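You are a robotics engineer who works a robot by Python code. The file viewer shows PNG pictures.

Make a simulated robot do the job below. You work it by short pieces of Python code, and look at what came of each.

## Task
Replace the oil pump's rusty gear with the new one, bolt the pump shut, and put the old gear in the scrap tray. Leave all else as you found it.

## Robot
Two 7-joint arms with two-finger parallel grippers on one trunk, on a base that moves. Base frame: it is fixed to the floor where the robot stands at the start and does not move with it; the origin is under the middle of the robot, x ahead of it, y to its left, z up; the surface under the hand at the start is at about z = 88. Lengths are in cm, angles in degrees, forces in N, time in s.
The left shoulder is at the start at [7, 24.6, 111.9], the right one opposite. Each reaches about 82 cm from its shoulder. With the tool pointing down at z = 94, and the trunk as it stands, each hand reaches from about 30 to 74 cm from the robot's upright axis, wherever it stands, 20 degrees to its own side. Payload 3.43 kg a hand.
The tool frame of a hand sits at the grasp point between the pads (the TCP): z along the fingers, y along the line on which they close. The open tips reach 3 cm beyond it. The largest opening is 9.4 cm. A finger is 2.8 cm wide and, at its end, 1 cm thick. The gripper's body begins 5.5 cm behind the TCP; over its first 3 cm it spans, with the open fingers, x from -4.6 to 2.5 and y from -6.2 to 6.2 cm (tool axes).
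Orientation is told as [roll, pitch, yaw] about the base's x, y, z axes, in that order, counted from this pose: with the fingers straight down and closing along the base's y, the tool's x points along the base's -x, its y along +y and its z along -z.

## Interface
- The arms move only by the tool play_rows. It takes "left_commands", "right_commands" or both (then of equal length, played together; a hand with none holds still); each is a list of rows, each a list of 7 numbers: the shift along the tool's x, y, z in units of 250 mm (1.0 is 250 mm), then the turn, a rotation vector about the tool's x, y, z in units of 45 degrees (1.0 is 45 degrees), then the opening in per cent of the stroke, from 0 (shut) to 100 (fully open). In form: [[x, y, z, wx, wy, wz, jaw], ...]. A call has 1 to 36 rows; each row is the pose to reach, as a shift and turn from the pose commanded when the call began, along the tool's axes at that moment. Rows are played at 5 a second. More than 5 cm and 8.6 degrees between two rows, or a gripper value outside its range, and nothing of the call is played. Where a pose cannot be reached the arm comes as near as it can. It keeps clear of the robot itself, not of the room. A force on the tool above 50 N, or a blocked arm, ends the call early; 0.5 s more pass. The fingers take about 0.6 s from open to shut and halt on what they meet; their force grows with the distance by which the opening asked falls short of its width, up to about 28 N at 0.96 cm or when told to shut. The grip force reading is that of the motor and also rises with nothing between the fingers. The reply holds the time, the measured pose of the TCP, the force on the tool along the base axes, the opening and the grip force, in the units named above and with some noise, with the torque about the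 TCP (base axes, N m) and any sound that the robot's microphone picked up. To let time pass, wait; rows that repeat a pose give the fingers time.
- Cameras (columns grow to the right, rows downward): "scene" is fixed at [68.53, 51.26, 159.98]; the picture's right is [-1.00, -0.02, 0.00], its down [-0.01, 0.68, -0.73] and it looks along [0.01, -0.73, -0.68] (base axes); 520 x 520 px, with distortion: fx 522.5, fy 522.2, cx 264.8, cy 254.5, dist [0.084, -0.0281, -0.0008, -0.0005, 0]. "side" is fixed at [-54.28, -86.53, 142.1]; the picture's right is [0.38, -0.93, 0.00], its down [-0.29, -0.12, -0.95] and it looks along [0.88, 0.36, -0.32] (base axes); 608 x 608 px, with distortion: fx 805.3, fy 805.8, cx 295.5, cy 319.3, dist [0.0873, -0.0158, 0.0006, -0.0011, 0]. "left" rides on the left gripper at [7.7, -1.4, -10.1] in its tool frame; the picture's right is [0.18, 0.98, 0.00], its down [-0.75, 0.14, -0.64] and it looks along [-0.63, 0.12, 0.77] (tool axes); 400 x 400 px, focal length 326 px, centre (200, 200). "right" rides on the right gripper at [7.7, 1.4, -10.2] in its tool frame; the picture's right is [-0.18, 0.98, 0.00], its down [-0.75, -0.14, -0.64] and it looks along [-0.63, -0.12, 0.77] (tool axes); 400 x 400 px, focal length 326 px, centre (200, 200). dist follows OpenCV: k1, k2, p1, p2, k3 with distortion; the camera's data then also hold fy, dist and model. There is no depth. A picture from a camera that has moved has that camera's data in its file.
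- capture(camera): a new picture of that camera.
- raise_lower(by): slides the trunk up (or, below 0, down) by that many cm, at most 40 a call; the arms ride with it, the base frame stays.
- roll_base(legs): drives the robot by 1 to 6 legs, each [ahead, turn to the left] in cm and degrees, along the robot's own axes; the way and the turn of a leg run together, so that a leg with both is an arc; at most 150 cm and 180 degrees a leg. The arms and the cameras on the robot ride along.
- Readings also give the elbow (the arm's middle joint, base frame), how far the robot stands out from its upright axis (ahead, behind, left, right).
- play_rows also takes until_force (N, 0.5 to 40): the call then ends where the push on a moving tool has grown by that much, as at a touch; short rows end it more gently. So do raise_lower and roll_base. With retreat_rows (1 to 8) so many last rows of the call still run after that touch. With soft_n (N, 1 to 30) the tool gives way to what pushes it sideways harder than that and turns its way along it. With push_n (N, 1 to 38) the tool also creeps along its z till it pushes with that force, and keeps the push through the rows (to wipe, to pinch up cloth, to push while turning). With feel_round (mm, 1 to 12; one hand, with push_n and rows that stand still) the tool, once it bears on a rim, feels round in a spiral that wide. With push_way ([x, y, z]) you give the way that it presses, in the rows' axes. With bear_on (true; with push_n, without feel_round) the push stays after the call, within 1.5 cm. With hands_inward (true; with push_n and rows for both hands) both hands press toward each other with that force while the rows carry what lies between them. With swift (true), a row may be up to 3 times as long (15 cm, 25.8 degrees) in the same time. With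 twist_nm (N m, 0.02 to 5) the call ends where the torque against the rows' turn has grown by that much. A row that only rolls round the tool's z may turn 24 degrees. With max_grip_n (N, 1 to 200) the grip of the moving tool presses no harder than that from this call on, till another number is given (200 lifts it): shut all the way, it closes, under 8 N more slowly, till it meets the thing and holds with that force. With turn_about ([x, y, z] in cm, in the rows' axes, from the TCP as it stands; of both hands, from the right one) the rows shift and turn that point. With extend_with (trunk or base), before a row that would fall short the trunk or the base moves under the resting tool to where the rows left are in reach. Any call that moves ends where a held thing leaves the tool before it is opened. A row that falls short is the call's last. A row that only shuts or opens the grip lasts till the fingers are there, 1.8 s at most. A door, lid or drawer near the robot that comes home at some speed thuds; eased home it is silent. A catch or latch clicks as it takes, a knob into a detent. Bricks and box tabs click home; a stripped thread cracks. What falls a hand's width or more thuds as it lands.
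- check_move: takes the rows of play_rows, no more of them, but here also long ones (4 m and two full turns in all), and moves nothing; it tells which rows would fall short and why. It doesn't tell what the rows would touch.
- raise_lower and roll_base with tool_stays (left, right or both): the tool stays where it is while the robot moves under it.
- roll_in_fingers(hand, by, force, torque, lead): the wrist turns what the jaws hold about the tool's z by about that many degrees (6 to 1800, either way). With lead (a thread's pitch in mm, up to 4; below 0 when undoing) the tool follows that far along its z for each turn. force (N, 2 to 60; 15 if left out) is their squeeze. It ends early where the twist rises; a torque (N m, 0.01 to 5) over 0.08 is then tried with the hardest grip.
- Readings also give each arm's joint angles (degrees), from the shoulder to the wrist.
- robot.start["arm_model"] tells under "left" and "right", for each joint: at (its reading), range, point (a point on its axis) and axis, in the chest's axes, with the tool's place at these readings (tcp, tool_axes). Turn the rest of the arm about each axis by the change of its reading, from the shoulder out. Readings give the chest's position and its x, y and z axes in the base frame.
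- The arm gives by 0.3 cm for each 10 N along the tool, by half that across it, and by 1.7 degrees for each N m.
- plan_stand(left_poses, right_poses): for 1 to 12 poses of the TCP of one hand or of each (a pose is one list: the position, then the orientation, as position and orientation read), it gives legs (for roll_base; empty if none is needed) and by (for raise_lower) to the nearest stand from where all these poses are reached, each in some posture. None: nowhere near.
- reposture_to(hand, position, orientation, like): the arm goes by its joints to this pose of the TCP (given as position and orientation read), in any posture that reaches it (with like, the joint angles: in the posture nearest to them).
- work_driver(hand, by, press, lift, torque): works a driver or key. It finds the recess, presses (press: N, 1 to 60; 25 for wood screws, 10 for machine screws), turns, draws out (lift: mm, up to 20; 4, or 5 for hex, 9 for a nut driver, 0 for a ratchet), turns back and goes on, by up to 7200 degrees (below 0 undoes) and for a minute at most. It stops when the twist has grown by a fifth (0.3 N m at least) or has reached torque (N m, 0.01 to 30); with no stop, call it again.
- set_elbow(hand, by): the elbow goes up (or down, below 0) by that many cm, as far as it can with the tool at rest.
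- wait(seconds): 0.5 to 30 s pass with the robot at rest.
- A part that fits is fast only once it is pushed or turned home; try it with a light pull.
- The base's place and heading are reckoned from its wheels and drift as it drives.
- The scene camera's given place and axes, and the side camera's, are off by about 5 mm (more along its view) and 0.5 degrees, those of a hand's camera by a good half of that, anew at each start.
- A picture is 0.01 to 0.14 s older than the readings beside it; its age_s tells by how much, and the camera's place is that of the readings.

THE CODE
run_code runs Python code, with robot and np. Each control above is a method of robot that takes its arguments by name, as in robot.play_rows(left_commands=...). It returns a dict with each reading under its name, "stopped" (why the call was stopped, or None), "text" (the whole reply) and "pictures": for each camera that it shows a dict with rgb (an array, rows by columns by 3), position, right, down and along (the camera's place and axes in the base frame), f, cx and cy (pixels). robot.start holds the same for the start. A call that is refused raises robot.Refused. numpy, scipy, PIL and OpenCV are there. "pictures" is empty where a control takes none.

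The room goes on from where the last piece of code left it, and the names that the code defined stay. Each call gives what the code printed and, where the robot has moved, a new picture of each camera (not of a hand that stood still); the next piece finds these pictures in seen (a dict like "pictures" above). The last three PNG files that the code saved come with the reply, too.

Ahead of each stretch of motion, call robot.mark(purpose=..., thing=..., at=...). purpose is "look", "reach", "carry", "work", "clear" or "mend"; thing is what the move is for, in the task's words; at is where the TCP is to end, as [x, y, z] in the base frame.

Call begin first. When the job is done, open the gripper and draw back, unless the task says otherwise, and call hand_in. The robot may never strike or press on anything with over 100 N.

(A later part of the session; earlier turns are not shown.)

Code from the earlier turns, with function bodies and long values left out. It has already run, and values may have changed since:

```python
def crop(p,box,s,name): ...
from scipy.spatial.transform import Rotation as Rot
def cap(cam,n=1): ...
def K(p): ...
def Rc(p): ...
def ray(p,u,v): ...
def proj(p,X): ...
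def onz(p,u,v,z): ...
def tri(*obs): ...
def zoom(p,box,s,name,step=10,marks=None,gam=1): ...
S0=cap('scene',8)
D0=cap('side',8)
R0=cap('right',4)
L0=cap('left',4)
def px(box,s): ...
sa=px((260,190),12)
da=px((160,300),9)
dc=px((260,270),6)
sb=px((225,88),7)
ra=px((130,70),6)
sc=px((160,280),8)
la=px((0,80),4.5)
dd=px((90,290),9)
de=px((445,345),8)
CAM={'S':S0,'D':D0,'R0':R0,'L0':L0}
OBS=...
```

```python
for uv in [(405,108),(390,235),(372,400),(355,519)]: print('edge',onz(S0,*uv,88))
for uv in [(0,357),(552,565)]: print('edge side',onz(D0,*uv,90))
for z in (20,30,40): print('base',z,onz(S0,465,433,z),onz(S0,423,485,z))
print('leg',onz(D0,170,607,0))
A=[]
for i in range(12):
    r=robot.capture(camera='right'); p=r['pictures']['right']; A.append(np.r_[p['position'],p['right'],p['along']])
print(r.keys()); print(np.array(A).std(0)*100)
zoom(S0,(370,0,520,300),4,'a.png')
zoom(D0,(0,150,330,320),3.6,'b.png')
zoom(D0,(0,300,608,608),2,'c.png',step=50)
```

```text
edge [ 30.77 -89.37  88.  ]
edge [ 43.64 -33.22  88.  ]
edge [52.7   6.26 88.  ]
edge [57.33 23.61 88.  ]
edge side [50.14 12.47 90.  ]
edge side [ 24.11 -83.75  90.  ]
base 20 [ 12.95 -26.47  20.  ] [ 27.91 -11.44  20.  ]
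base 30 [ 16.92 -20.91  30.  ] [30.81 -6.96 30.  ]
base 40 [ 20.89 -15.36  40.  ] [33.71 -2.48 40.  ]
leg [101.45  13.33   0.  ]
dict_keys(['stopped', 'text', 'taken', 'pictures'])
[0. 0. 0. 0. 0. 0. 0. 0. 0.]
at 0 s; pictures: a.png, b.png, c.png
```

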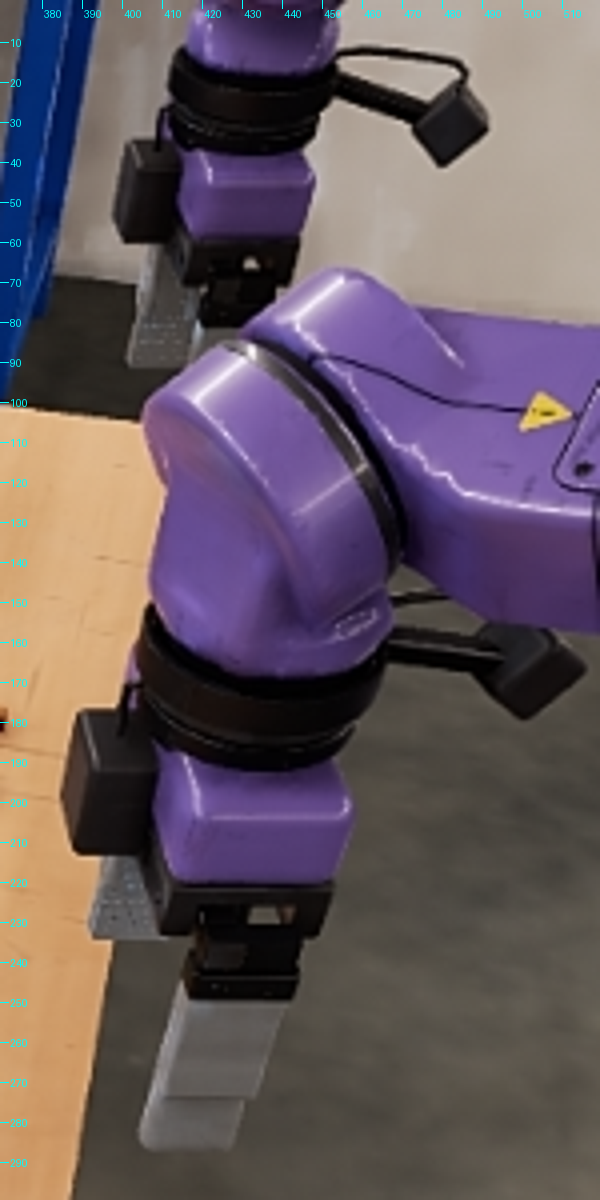

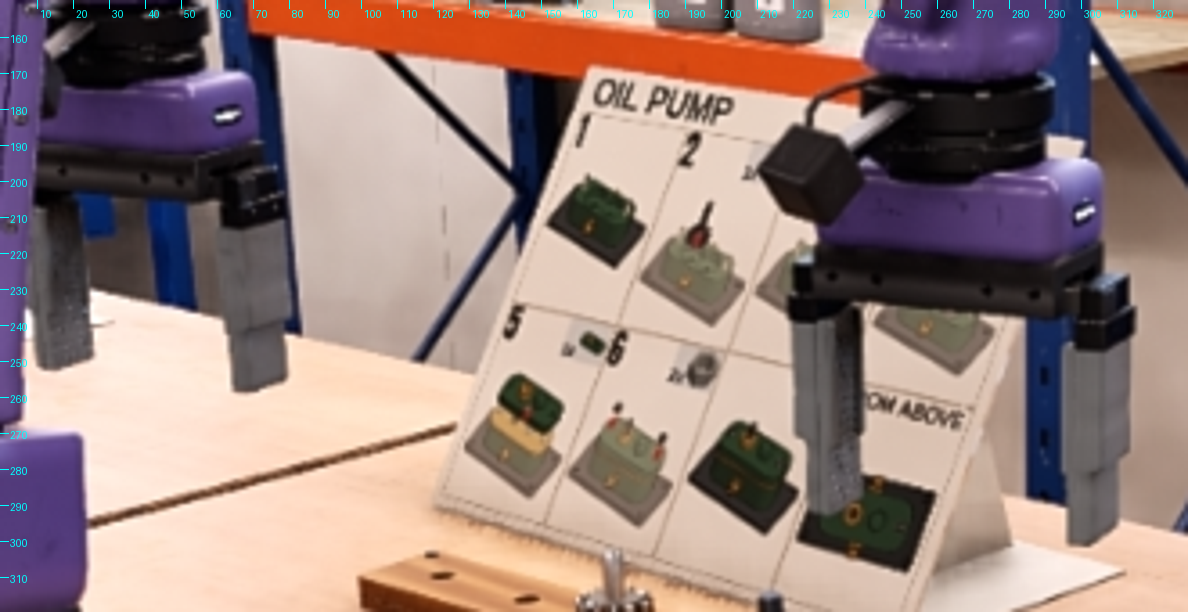

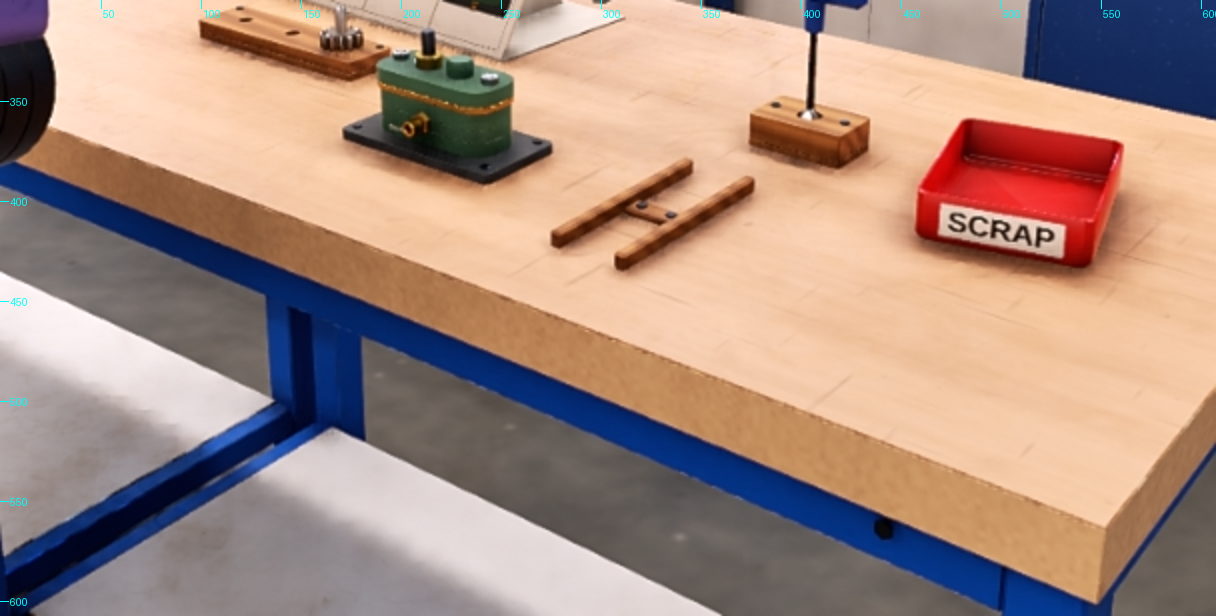

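```python
from scipy.optimize import least_squares
R00=np.diag([-1.,1,-1])
def Rtool(o): return Rot.from_euler('xyz',o,degrees=True).as_matrix()@R00
def ori(R): return Rot.from_matrix(R@R00.T).as_euler('xyz',degrees=True)
def corr(p,e):
    q=dict(p); R=Rc(p); q['position']=np.array(p['position'])+R.T@e[:3]
    R2=Rot.from_rotvec(np.radians(e[3:6])).as_matrix()@R; q['right'],q['down'],q['along']=R2; return q
def grp(n): return n[0]
def BA(CAM,OBS,known={},extra=None,sig={'S':(.6,.5),'D':(.6,.5),'R':(.3,.3),'L':(.3,.3)},pic=None,w=0.5):
    gs=sorted({grp(c) for c in CAM}); ks=[k for k in OBS if len(OBS[k])>1 or k in known]; cs=[c for c in CAM if grp(c) in 'RL'] if pic else []
    X0=[known[k][0] if k in known else tri(*[(CAM[c],*uv) for c,uv in OBS[k].items()])[0] for k in ks]
    def un(x):
        E={g:x[6*i:6*i+6] for i,g in enumerate(gs)}; n=6*len(gs)
        F={c:x[n+6*i:n+6*i+6] for i,c in enumerate(cs)}; n+=6*len(cs)
        X={k:x[n+3*i:n+3*i+3] for i,k in enumerate(ks)}
        C={c:corr(CAM[c],E[grp(c)]+F.get(c,0)) for c in CAM}
        return E,F,X,C
    def f(x):
        E,F,X,C=un(x); r=[]
        for c in CAM:
            kk=[k for k in ks if c in OBS[k]]
            if kk: r+=list(((proj(C[c],[X[k] for k in kk])-np.array([OBS[k][c] for k in kk]))/w).ravel())
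        for g in gs: r+=list(E[g][:3]/sig[g][0])+list(E[g][3:]/sig[g][1])
        for c in cs: r+=list(F[c][:3]/pic[0])+list(F[c][3:]/pic[1])
        for k,(v,s) in known.items(): r+=list((X[k]-v)/s)
        if extra: r+=list(extra(X))
        return np.array(r)
    s=least_squares(f,np.r_[np.zeros(6*len(gs)+6*len(cs)),np.ravel(X0)],loss='soft_l1',f_scale=2)
    E,F,X,C=un(s.x); sd=np.sqrt(np.diag(np.linalg.inv(s.jac.T@s.jac))); n=6*len(gs)+6*len(cs)
    for i,k in enumerate(ks): print(k,X[k],'sd',sd[n+3*i:n+3*i+3],{c:round(float(np.linalg.norm(proj(C[c],X[k])[0]-uv)),1) for c,uv in OBS[k].items()})
    for i,g in enumerate(gs): print(g,E[g],sd[6*i:6*i+6])
    return E,X,C
st=robot.start
def tp(h,v,r=st): return np.array(r[h+'_position'])+Rtool(r[h+'_orientation'])@np.array(v)
s2=px((370,0),4); d2=px((0,150),3.6)
O1=dict(OBS)
O1['Lf+']={'S':s2(187,1146),'D':d2(64,364)}
O1['Lf-']={'D':d2(259,386)}
O1['Rf+']={'D':d2(836,506)}
O1['Rf-']={'D':d2(1092,536)}
kn={'Lf+':(tp('left',[0,5.2,3]),.2),'Lf-':(tp('left',[0,-5.2,3]),.2),'Rf+':(tp('right',[0,5.2,3]),.2),'Rf-':(tp('right',[0,-5.2,3]),.2)}
def ex(X): return [(X['nutA'][2]-X['nutB'][2])/.05,(X['p_nearA'][2]-X['p_nearB'][2])/.03,(X['p_nearA'][2]-X['p_farB'][2])/.03,(X['hole1'][2]-X['hole2'][2])/.03,(X['r1near'][2]-X['r1far'][2])/.05]
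E,X,C=BA(CAM,O1,kn,ex)
for uv in [(405,108),(390,235),(372,400),(355,519)]: print('edge',onz(C['S'],*uv,88))
for uv in [(0,357),(552,563)]: print('edge side',onz(C['D'],*uv,88))
print('tray',[tri((C['S'],*sb(*a)),(C['D'],*de(*b))) for a,b in [((592,258),(118,400)),((590,95),(812,522)),((160,80),(930,210))]])
print(robot.plan_stand(right_poses=[[73,-55,104,0,0,75],[73,-55,110,0,0,75],[76,-7.5,95,0,0,0],[62,-21,96,0,0,75],[64,-73,95,0,0,-30]]))
```

```text
nutA [ 62.74 -21.81  95.42] sd [0.21 0.17 0.16] {'S': 0.2, 'D': 0.2}
nutB [ 60.01 -31.6   95.42] sd [0.22 0.17 0.16] {'S': 0.0, 'D': 0.0}
shaft [ 61.87 -24.95  98.03] sd [0.21 0.16 0.16] {'S': 0.2, 'D': 0.2}
boss [ 60.93 -28.4   96.24] sd [0.22 0.16 0.17] {'S': 0.1, 'D': 0.1}
p_nearA [ 60.1  -18.66  89.03] sd [0.2  0.16 0.18] {'S': 0.6, 'D': 0.4, 'L0': 0.2}
p_nearB [ 56.21 -32.81  89.04] sd [0.23 0.17 0.18] {'S': 0.2, 'D': 0.1}
p_farB [ 62.78 -34.66  89.03] sd [0.29 0.18 0.18] {'D': 0.3, 'R0': 0.1}
rack1 [ 54.62 -47.18  88.75] sd [0.25 0.17 0.2 ] {'S': 0.2, 'D': 0.2, 'R0': 0.3}
rack2 [ 53.94 -49.87  88.67] sd [0.26 0.17 0.21] {'S': 0.3, 'D': 0.2, 'R0': 0.2}
blk1 [ 73.93 -52.51  91.01] sd [0.31 0.21 0.24] {'S': 0.1, 'D': 0.1}
blk2 [ 72.05 -59.06  91.01] sd [0.32 0.22 0.25] {'S': 0.0, 'D': 0.0}
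blkhole [ 73.02 -55.78  90.88] sd [0.31 0.22 0.24] {'S': 0.1, 'D': 0.0}
hole1 [77.71 -1.34 89.86] sd [0.25 0.19 0.21] {'S': 0.1, 'D': 0.4, 'L0': 0.3}
hole2 [79.57  5.42 89.86] sd [0.26 0.21 0.21] {'S': 0.1, 'D': 0.1}
bs1 [82.34  7.95 90.03] sd [0.27 0.22 0.24] {'S': 0.2, 'D': 0.2}
bs2 [ 76.92 -11.63  90.03] sd [0.25 0.18 0.21] {'S': 0.1, 'D': 0.1, 'L0': 0.1}
geartop [75.88 -8.06 94.04] sd [0.24 0.19 0.2 ] {'S': 0.1, 'D': 0.1}
htop [ 73.08 -55.82 103.39] sd [0.3  0.21 0.22] {'S': 0.8, 'D': 0.5}
r1near [ 46.59 -43.3   89.17] sd [0.24 0.16 0.19] {'S': 0.4, 'D': 0.5, 'R0': 0.4}
r2near [ 44.96 -48.99  89.14] sd [0.24 0.17 0.2 ] {'S': 0.4, 'D': 0.3, 'R0': 0.2}
r1far [ 63.67 -48.05  89.17] sd [0.27 0.18 0.2 ] {'S': 0.1, 'D': 0.2, 'R0': 0.2}
r2far [ 62.09 -53.81  89.17] sd [0.28 0.19 0.22] {'S': 0.1, 'D': 0.0, 'R0': 0.1}
Lf+ [ 48.93   3.67 109.44] sd [0.16 0.15 0.14] {'S': 0.4, 'D': 0.5}
Lf- [ 48.86  -6.9  109.54] sd [0.17 0.16 0.13] {'D': 0.1}
Rf+ [ 40.34 -39.29 110.15] sd [0.18 0.14 0.13] {'D': 0.0}
Rf- [ 40.33 -49.69 110.2 ] sd [0.19 0.14 0.13] {'D': 0.0}
D [ 0.02  0.04  0.32  0.32 -0.41  0.  ] [0.37 0.38 0.47 0.19 0.18 0.19]
L [ 0.1   0.08 -0.4   0.05 -0.08  0.17] [0.22 0.21 0.27 0.24 0.25 0.25]
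R [ 0.12 -0.01 -0.53  0.1  -0.1   0.13] [0.21 0.21 0.28 0.25 0.25 0.24]
S [ 0.22 -0.33  0.22  1.11 -0.31 -0.02] [0.4  0.36 0.45 0.23 0.25 0.2 ]
edge [ 30.99 -83.56  88.  ]
edge [ 43.3  -30.47  88.  ]
edge [52.19  7.77 88.  ]
edge [56.79 24.81 88.  ]
edge side [52.8  13.46 88.  ]
edge side [ 26.8  -84.31  88.  ]
tray [(array([ 58.51, -67.91,  91.91]), [0.04861352818220118, 0.048613528182227514]), (array([ 58.04, -80.34,  91.81]), [0.13156886806079984, 0.13156886806077575]), (array([ 74.58, -81.09,  91.75]), [0.003278476129093339, 0.0032784761291268713])]
{'stopped': None, 'text': 'legs: [[0.0, -18.4], [23.72, 0.0], [0.0, 33.4]]\nby: 0.0', 'legs': [[0.0, -18.4], [23.72, 0.0], [0.0, 33.4]], 'by': 0.0, 'pictures': {}}
at 0 s; pictures: scene, side
```

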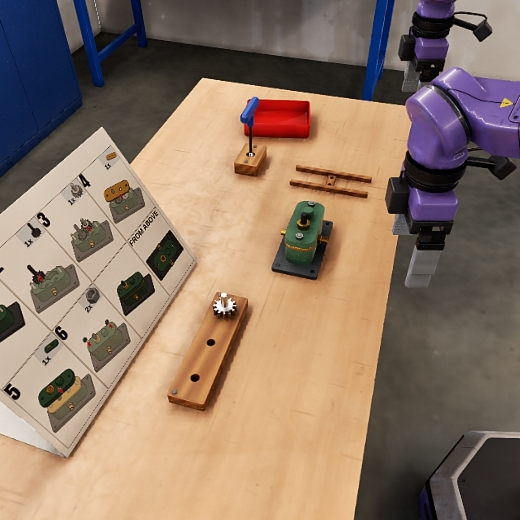

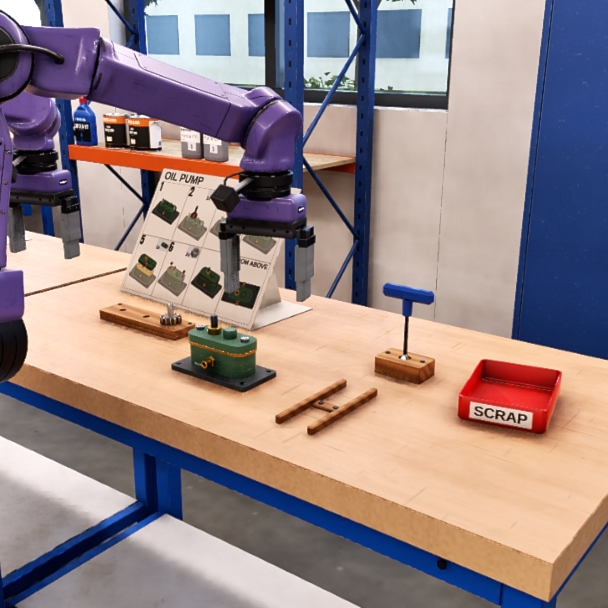

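```python
robot.mark(purpose='reach',thing='nut driver',at=[62.7,-41.7,113.2])
r=robot.roll_base(legs=[[0,-25],[15,0],[0,37]],tool_stays='left')
print(r['text']); LAST=r
```

```text
time: 13.2
left_position: [48.76, -1.67, 112.54]
left_orientation: [0.2, -0.2, -0.1]
left_ft_force: [-0.6, -0.5, -0.6]
left_wrist_torque: [0.0, 0.03, 0.0]
left_opening: 9.42
left_grip_force: 0.1
left_joint angles: [142.7, 16.5, 73.0, 103.7, -11.0, -98.3, 94.5]
left_elbow: [32.23, 27.53, 133.97]
right_position: [61.71, -42.78, 113.07]
right_orientation: [0.2, 0.2, 11.0]
right_ft_force: [-0.5, 0.4, 0.6]
right_wrist_torque: [0.0, -0.01, 0.01]
right_opening: 9.41
right_grip_force: 0.0
right_joint angles: [169.5, -4.1, -36.8, 102.7, 34.7, -85.0, -14.6]
right_elbow: [32.55, -28.01, 140.03]
trunk travel left (down, up): [-69.9, 14.1]
robot x, y, heading: [13.65, -6.61, 10.8]
stands out: [45.2, 27.2, 36.2, 50.7]
chest position: [13.76, -6.72, 111.84]
chest axes: [[0.9818, 0.1898, 0.0], [-0.1898, 0.9818, 0.0002], [0.0, -0.0002, 1.0]]
at 13 s; pictures: scene, right, side
```

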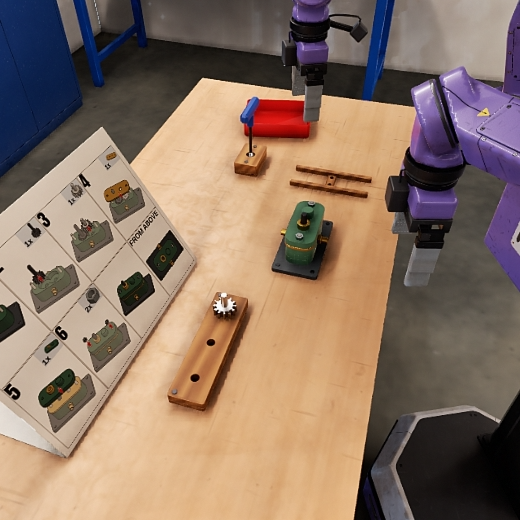

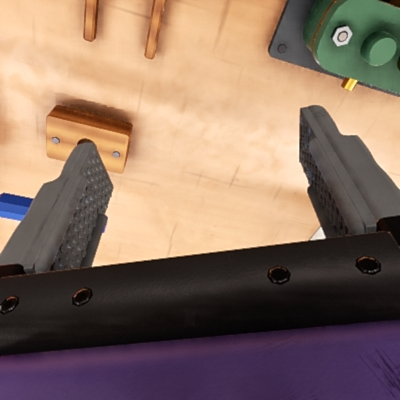

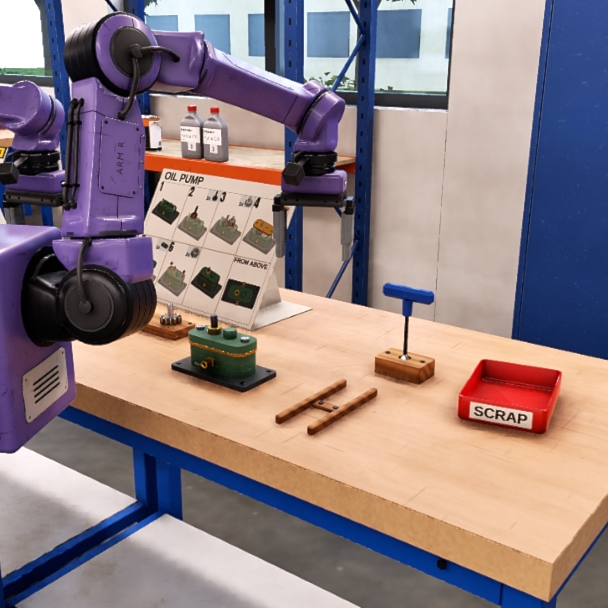

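```python
R1=cap('right',4); S1=cap('scene',6); D1=cap('side',6); L1=cap('left',4)
print(R1['position'],seen['right']['position'],r['pictures'].keys())
np.set_printoptions(precision=3,suppress=True)
for p,rr in ((R0,st),(R1,r)):
    Rt=Rtool(rr['right_orientation']); print(Rt.T@(p['position']-rr['right_position']), Rc(p)@Rt)
zoom(R1,(260,0,400,110),8,'a.png')
zoom(R1,(0,0,200,230),5,'b.png')
zoom(L1,(0,80,260,280),4.5,'c.png',gam=0.7)
```

```text
[ 53.78 -42.59 123.35] [ 53.78 -42.59 123.35] dict_keys([])
[  7.723   1.437 -10.11 ] [[-0.181  0.984 -0.001]
 [-0.754 -0.139 -0.642]
 [-0.632 -0.115  0.767]]
[  7.784   1.735 -10.247] [[-0.185  0.983  0.002]
 [-0.753 -0.14  -0.643]
 [-0.632 -0.12   0.766]]
at 13 s; pictures: a.png, b.png, c.png
```

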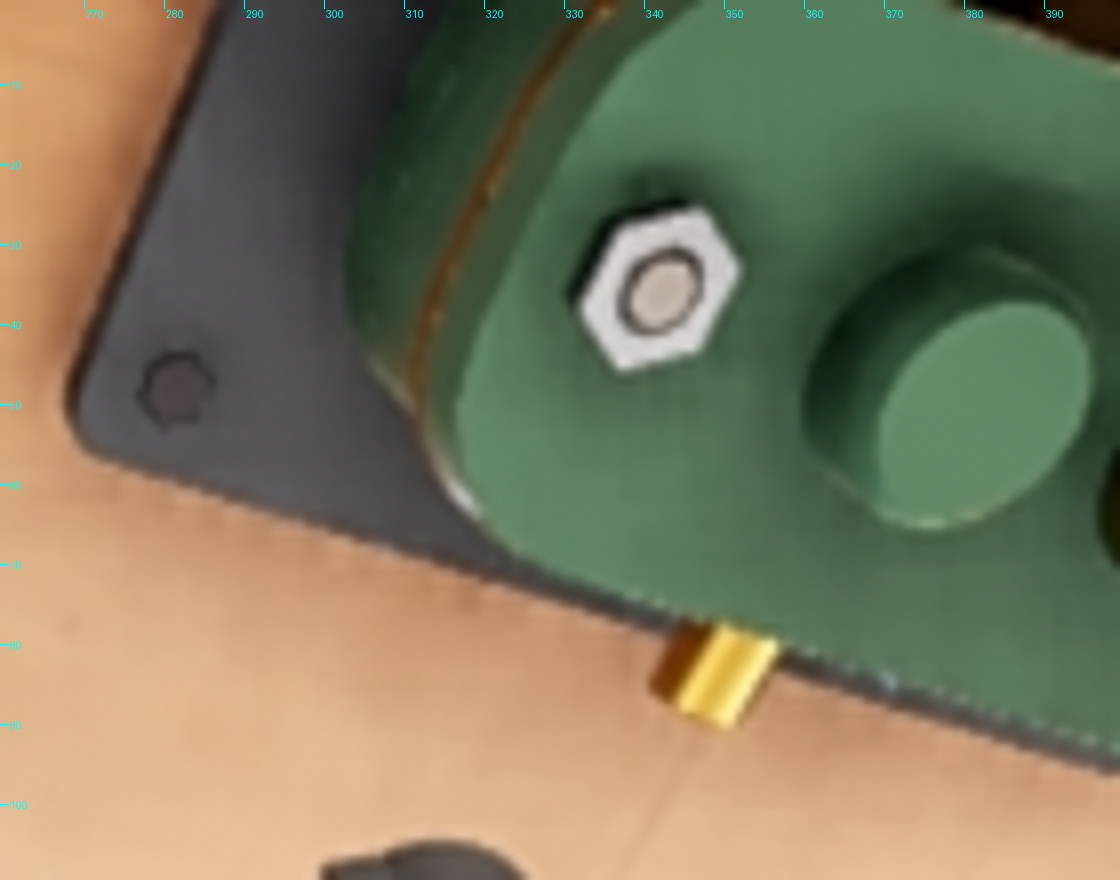

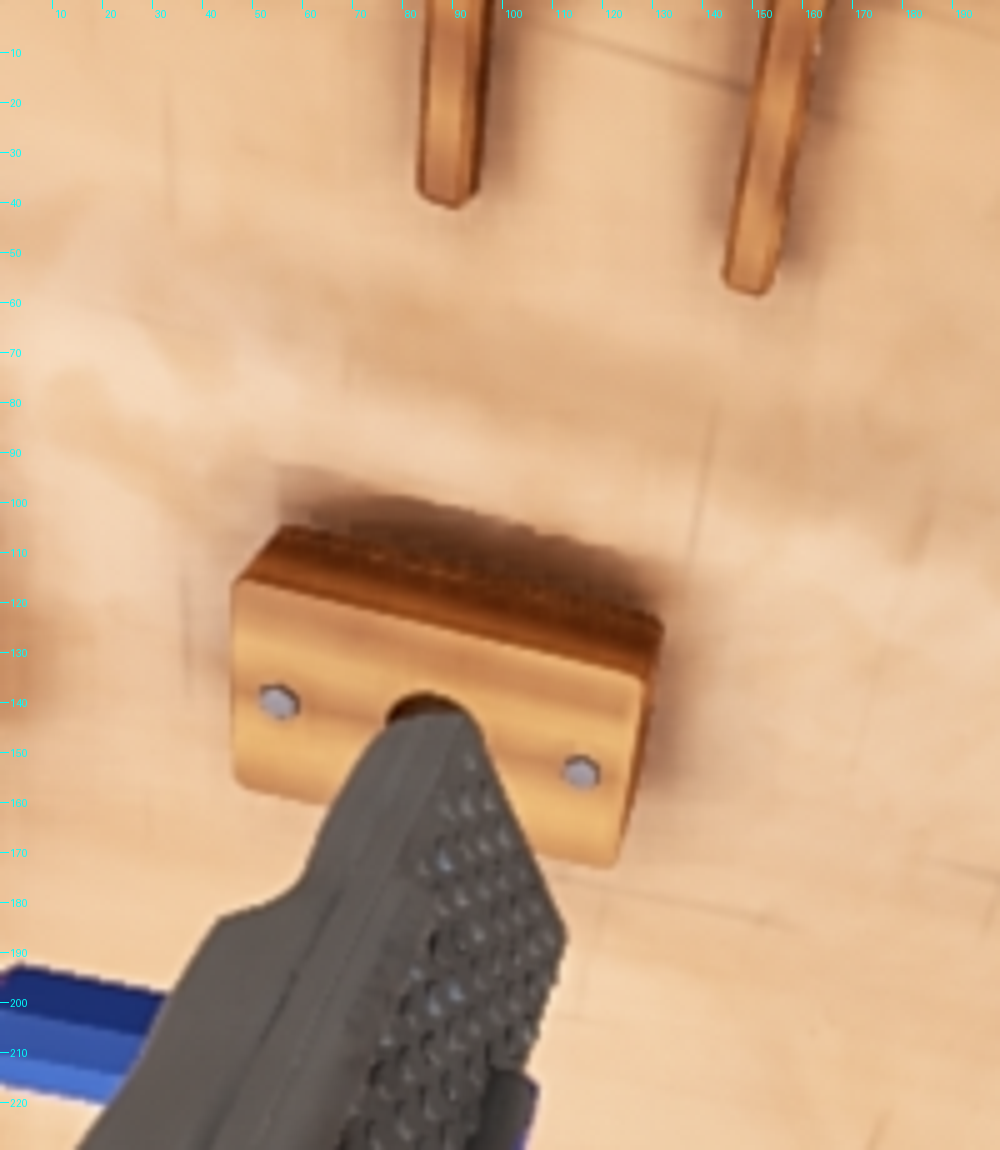

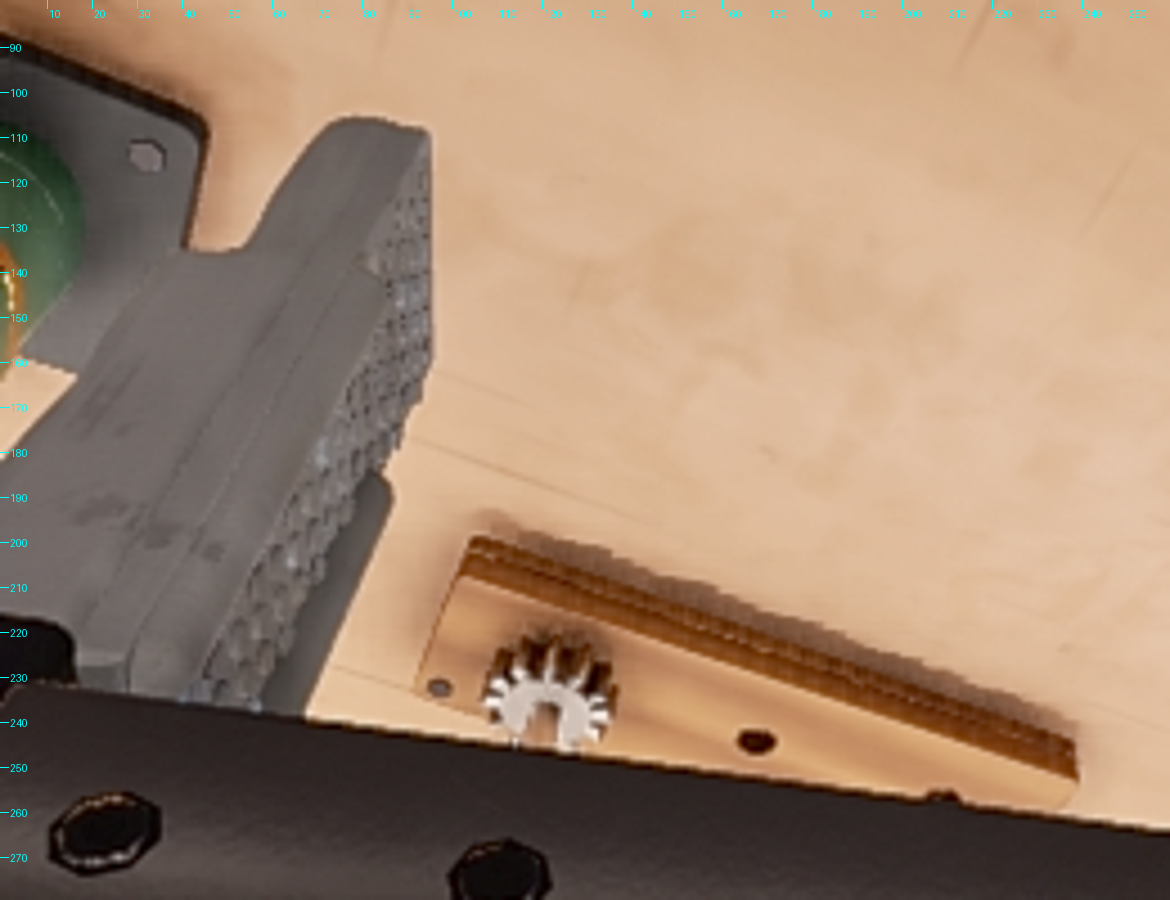

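```python
r1a=px((260,0),8); r1b=px((0,0),5)
R1c=corr(R1,E['R'])
print(onz(R1c,*r1a(660,290),95.42),onz(R1c,*r1a(177,390),89.03),onz(R1c,*r1b(581,772),91.01),onz(R1c,*r1b(279,702),91.01))
MP=np.array([7.72,1.43,-10.17]); MR=Rc(R0)@Rtool([0,0,-.05])
def toolpose(p):
    R=Rc(p).T@MR; return np.array(p['position'])-R@MP,R
class G: pass
g=G(); g.p,g.R=toolpose(R1); g.jaw=100.; g.log=[]
print(g.p,ori(g.R))
def J(cm): return float(np.clip(cm/9.42*100,0,100))
def Y(yaw): return Rtool([0,0,yaw])
def mkrows(poses):
    return [list(map(float,np.r_[g.R.T@(p-g.p)/25,np.degrees(Rot.from_matrix(g.R.T@R).as_rotvec())/45,j])) for p,R,j in poses]
def path(pts,R=None,jaw=None,v=3.0,w=None,rs=(0,1),js=(0,1),rnd=2.0,ease=True):
    pts=[g.p]+[np.array(p,float) for p in pts]; R=g.R if R is None else R; jaw=g.jaw if jaw is None else jaw
    Q=[pts[0]]
    for a,b,c in zip(pts,pts[1:],pts[2:]):
        l1=np.linalg.norm(b-a);l2=np.linalg.norm(c-b)
        p0=b+(a-b)*min(.5,rnd/l1);p1=b+(c-b)*min(.5,rnd/l2)
        Q+=[(1-t)**2*p0+2*t*(1-t)*b+t*t*p1 for t in np.linspace(0,1,9)]
    Q.append(pts[-1]);Q=np.array(Q);s=np.r_[0,np.cumsum(np.linalg.norm(np.diff(Q,axis=0),axis=1)+1e-9)]
    rv=Rot.from_matrix(g.R.T@R).as_rotvec(); w=w or 8.3
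    for n in range(1,37):
        t=np.arange(n+1)/n
        if ease and n>2:
            sp=np.minimum(1,np.minimum(np.arange(n)+.7,n-np.arange(n)-.5)/2.5); t=np.r_[0,np.cumsum(sp)]/sp.sum()
        tr=np.clip((t-rs[0])/(rs[1]-rs[0]),0,1); tj=np.clip((t-js[0])/(js[1]-js[0]),0,1)
        if np.diff(t).max()*s[-1]<=v and np.diff(tr).max()*np.degrees(np.linalg.norm(rv))<=w: break
    return [(np.array([np.interp(t[i]*s[-1],s,Q[:,k]) for k in range(3)]),g.R@Rot.from_rotvec(rv*tr[i]).as_matrix(),g.jaw+(jaw-g.jaw)*tj[i]) for i in range(1,n+1)]
def show(r):
    for l in r['text'].split('\n'):
        if not l.startswith(('left_','trunk','stands','chest axes','robot x','right_elbow')): print(l,end=' | ')
    print()
def sync(R=None):
    g.p,g.R=toolpose(cap('right'))
    if R is not None: g.R=R
def play(poses,**k):
    r=robot.play_rows(right_commands=mkrows(poses),**k); g.last=r; show(r)
    pc,Rm=toolpose(cap('right'))
    g.jaw=poses[-1][2]
    if r['stopped'] or 'push_n' in k or 'soft_n' in k:
        g.p,g.R=pc,Rm; print('STOP/sync',r['stopped'])
    else: g.p,g.R=poses[-1][0],poses[-1][1]
    print('  cmd',g.p,ori(g.R),'cam',pc,ori(Rm)); g.log.append((g.p.copy(),ori(g.R),pc,ori(Rm),r['right_position'],r['right_orientation']))
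    return r
def chk(poses): print(robot.check_move(right_commands=mkrows(poses))['text'])
ps=path([[73.05,-55.8,108.5]],Y(74.5),J(6)); chk(ps)
```

```text
[ 59.955 -31.065  95.42 ] [ 62.622 -34.197  89.03 ] [ 73.847 -52.118  91.01 ] [ 72.052 -58.67   91.01 ]
[ 61.601 -42.55  113.156] [ 0.02   0.171 10.803]
every row is in reach
at 13 s; pictures: scene, side
```

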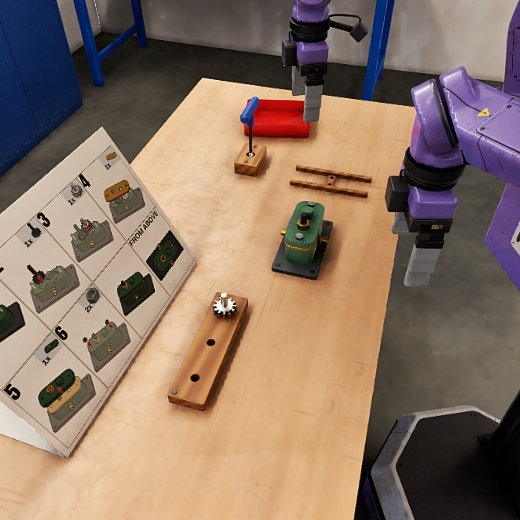

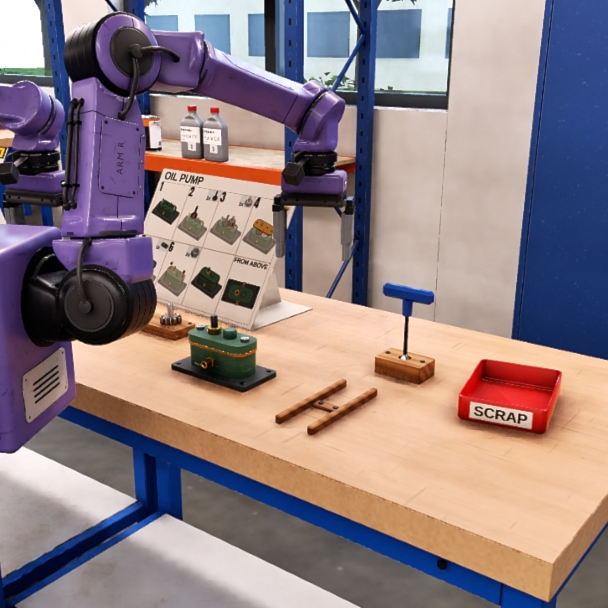

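```python
g.p=np.array([61.65,-42.66,113.13]); g.R=Y(10.9)
robot.mark(purpose='reach',thing='nut driver',at=[73,-55.4,102.4])
r=play(path([[73.0,-55.4,108]],Y(74.5),J(6)))
R2=cap('right',4); S2=cap('scene',4); D2=cap('side',4)
zoom(R2,(0,0,400,280),3,'a.png',step=20)
```

```text
time: 15.8 | right_position: [73.19, -55.5, 108.07] | right_orientation: [0.2, 0.0, 74.7] | right_ft_force: [-0.2, -0.5, -0.4] | right_wrist_torque: [0.0, 0.0, 0.06] | right_opening: 6.1 | right_grip_force: 0.0 | right_joint angles: [146.2, 25.1, -31.2, 61.8, 26.7, -92.1, -75.4] | right joints allow a turn about the tool's z of: [260.0, -130.0] | chest position: [13.78, -6.72, 111.84] | 
  cmd [ 73.  -55.4 108. ] [ 0.   0.  74.5] cam [ 73.346 -55.451 108.08 ] [-0.005  0.004 74.55 ]
at 16 s; pictures: scene, right, side, a.png
```

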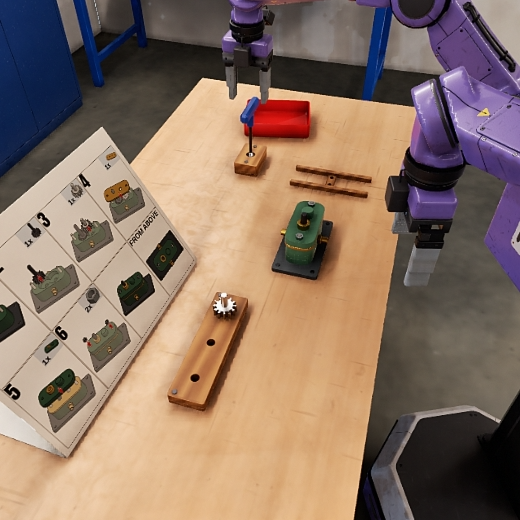

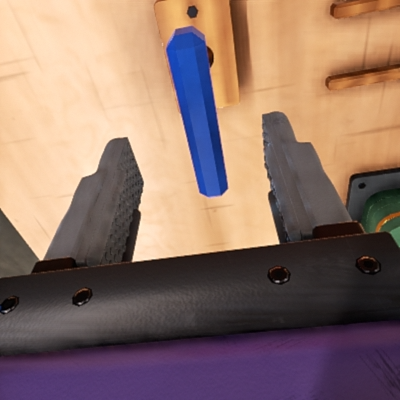

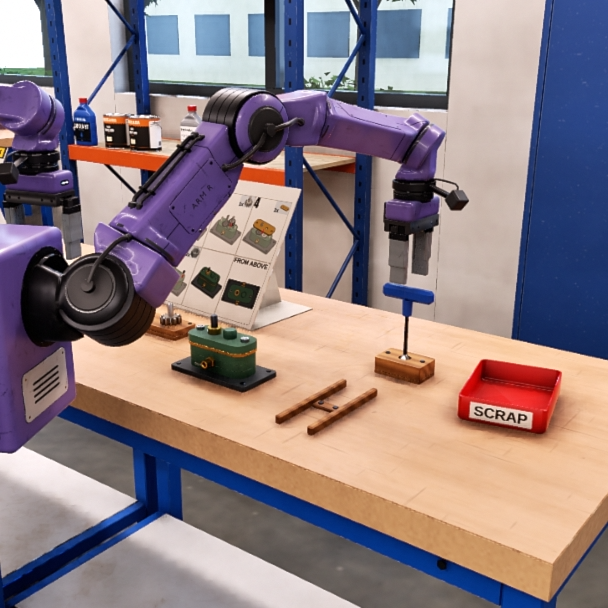

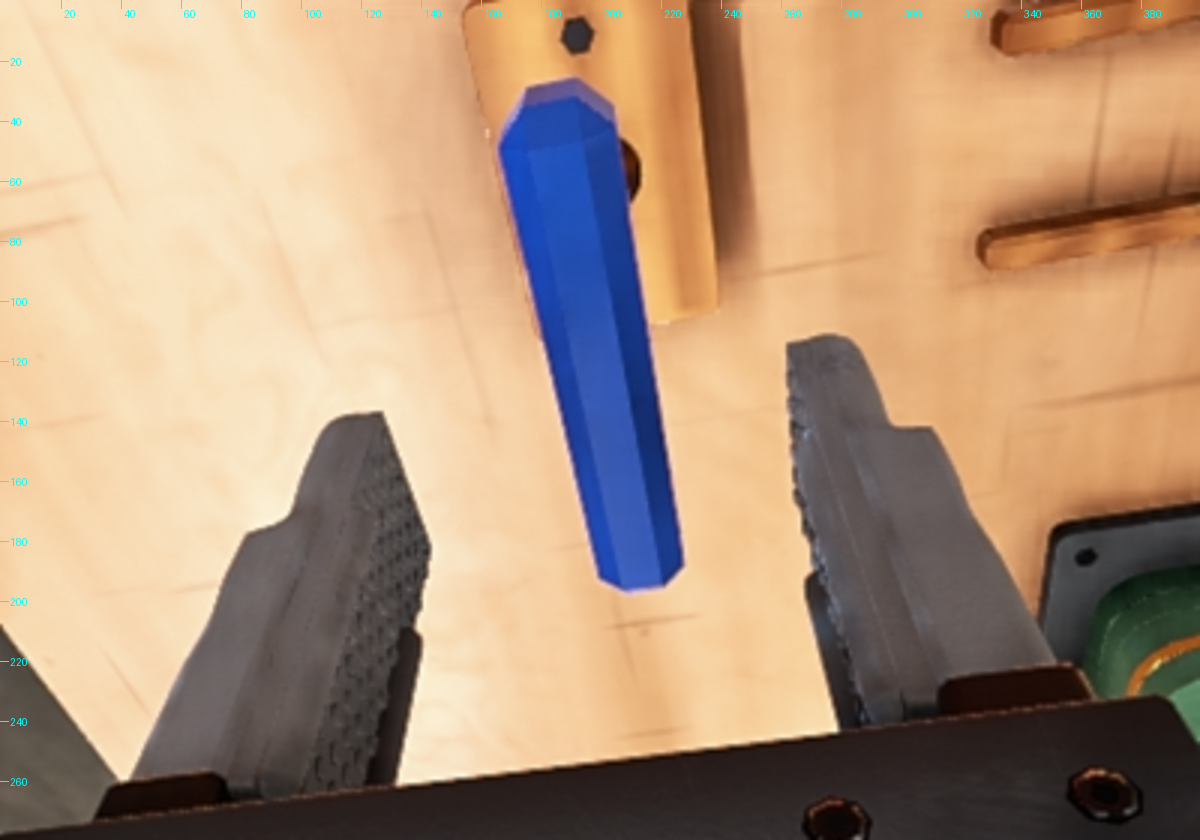

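```python
def tcam(p,e=np.zeros(6)):
    q=dict(p); q['position']=MP; q['right'],q['down'],q['along']=MR; return corr(q,e)
def fing(o): return [[sx*1.4,sy*o/2,3] for sx in(1,-1) for sy in (1,-1)]
zoom(R2,(90,95,300,205),6,'a.png',marks=proj(tcam(R2),fing(6.1)),gam=.8)
zoom(R2,(150,0,400,210),5,'b.png')
zoom(R1,(70,95,330,205),5,'c.png',marks=proj(tcam(R2),fing(9.41)),gam=.8)
```

```text
at 16 s; pictures: a.png, b.png, c.png
```

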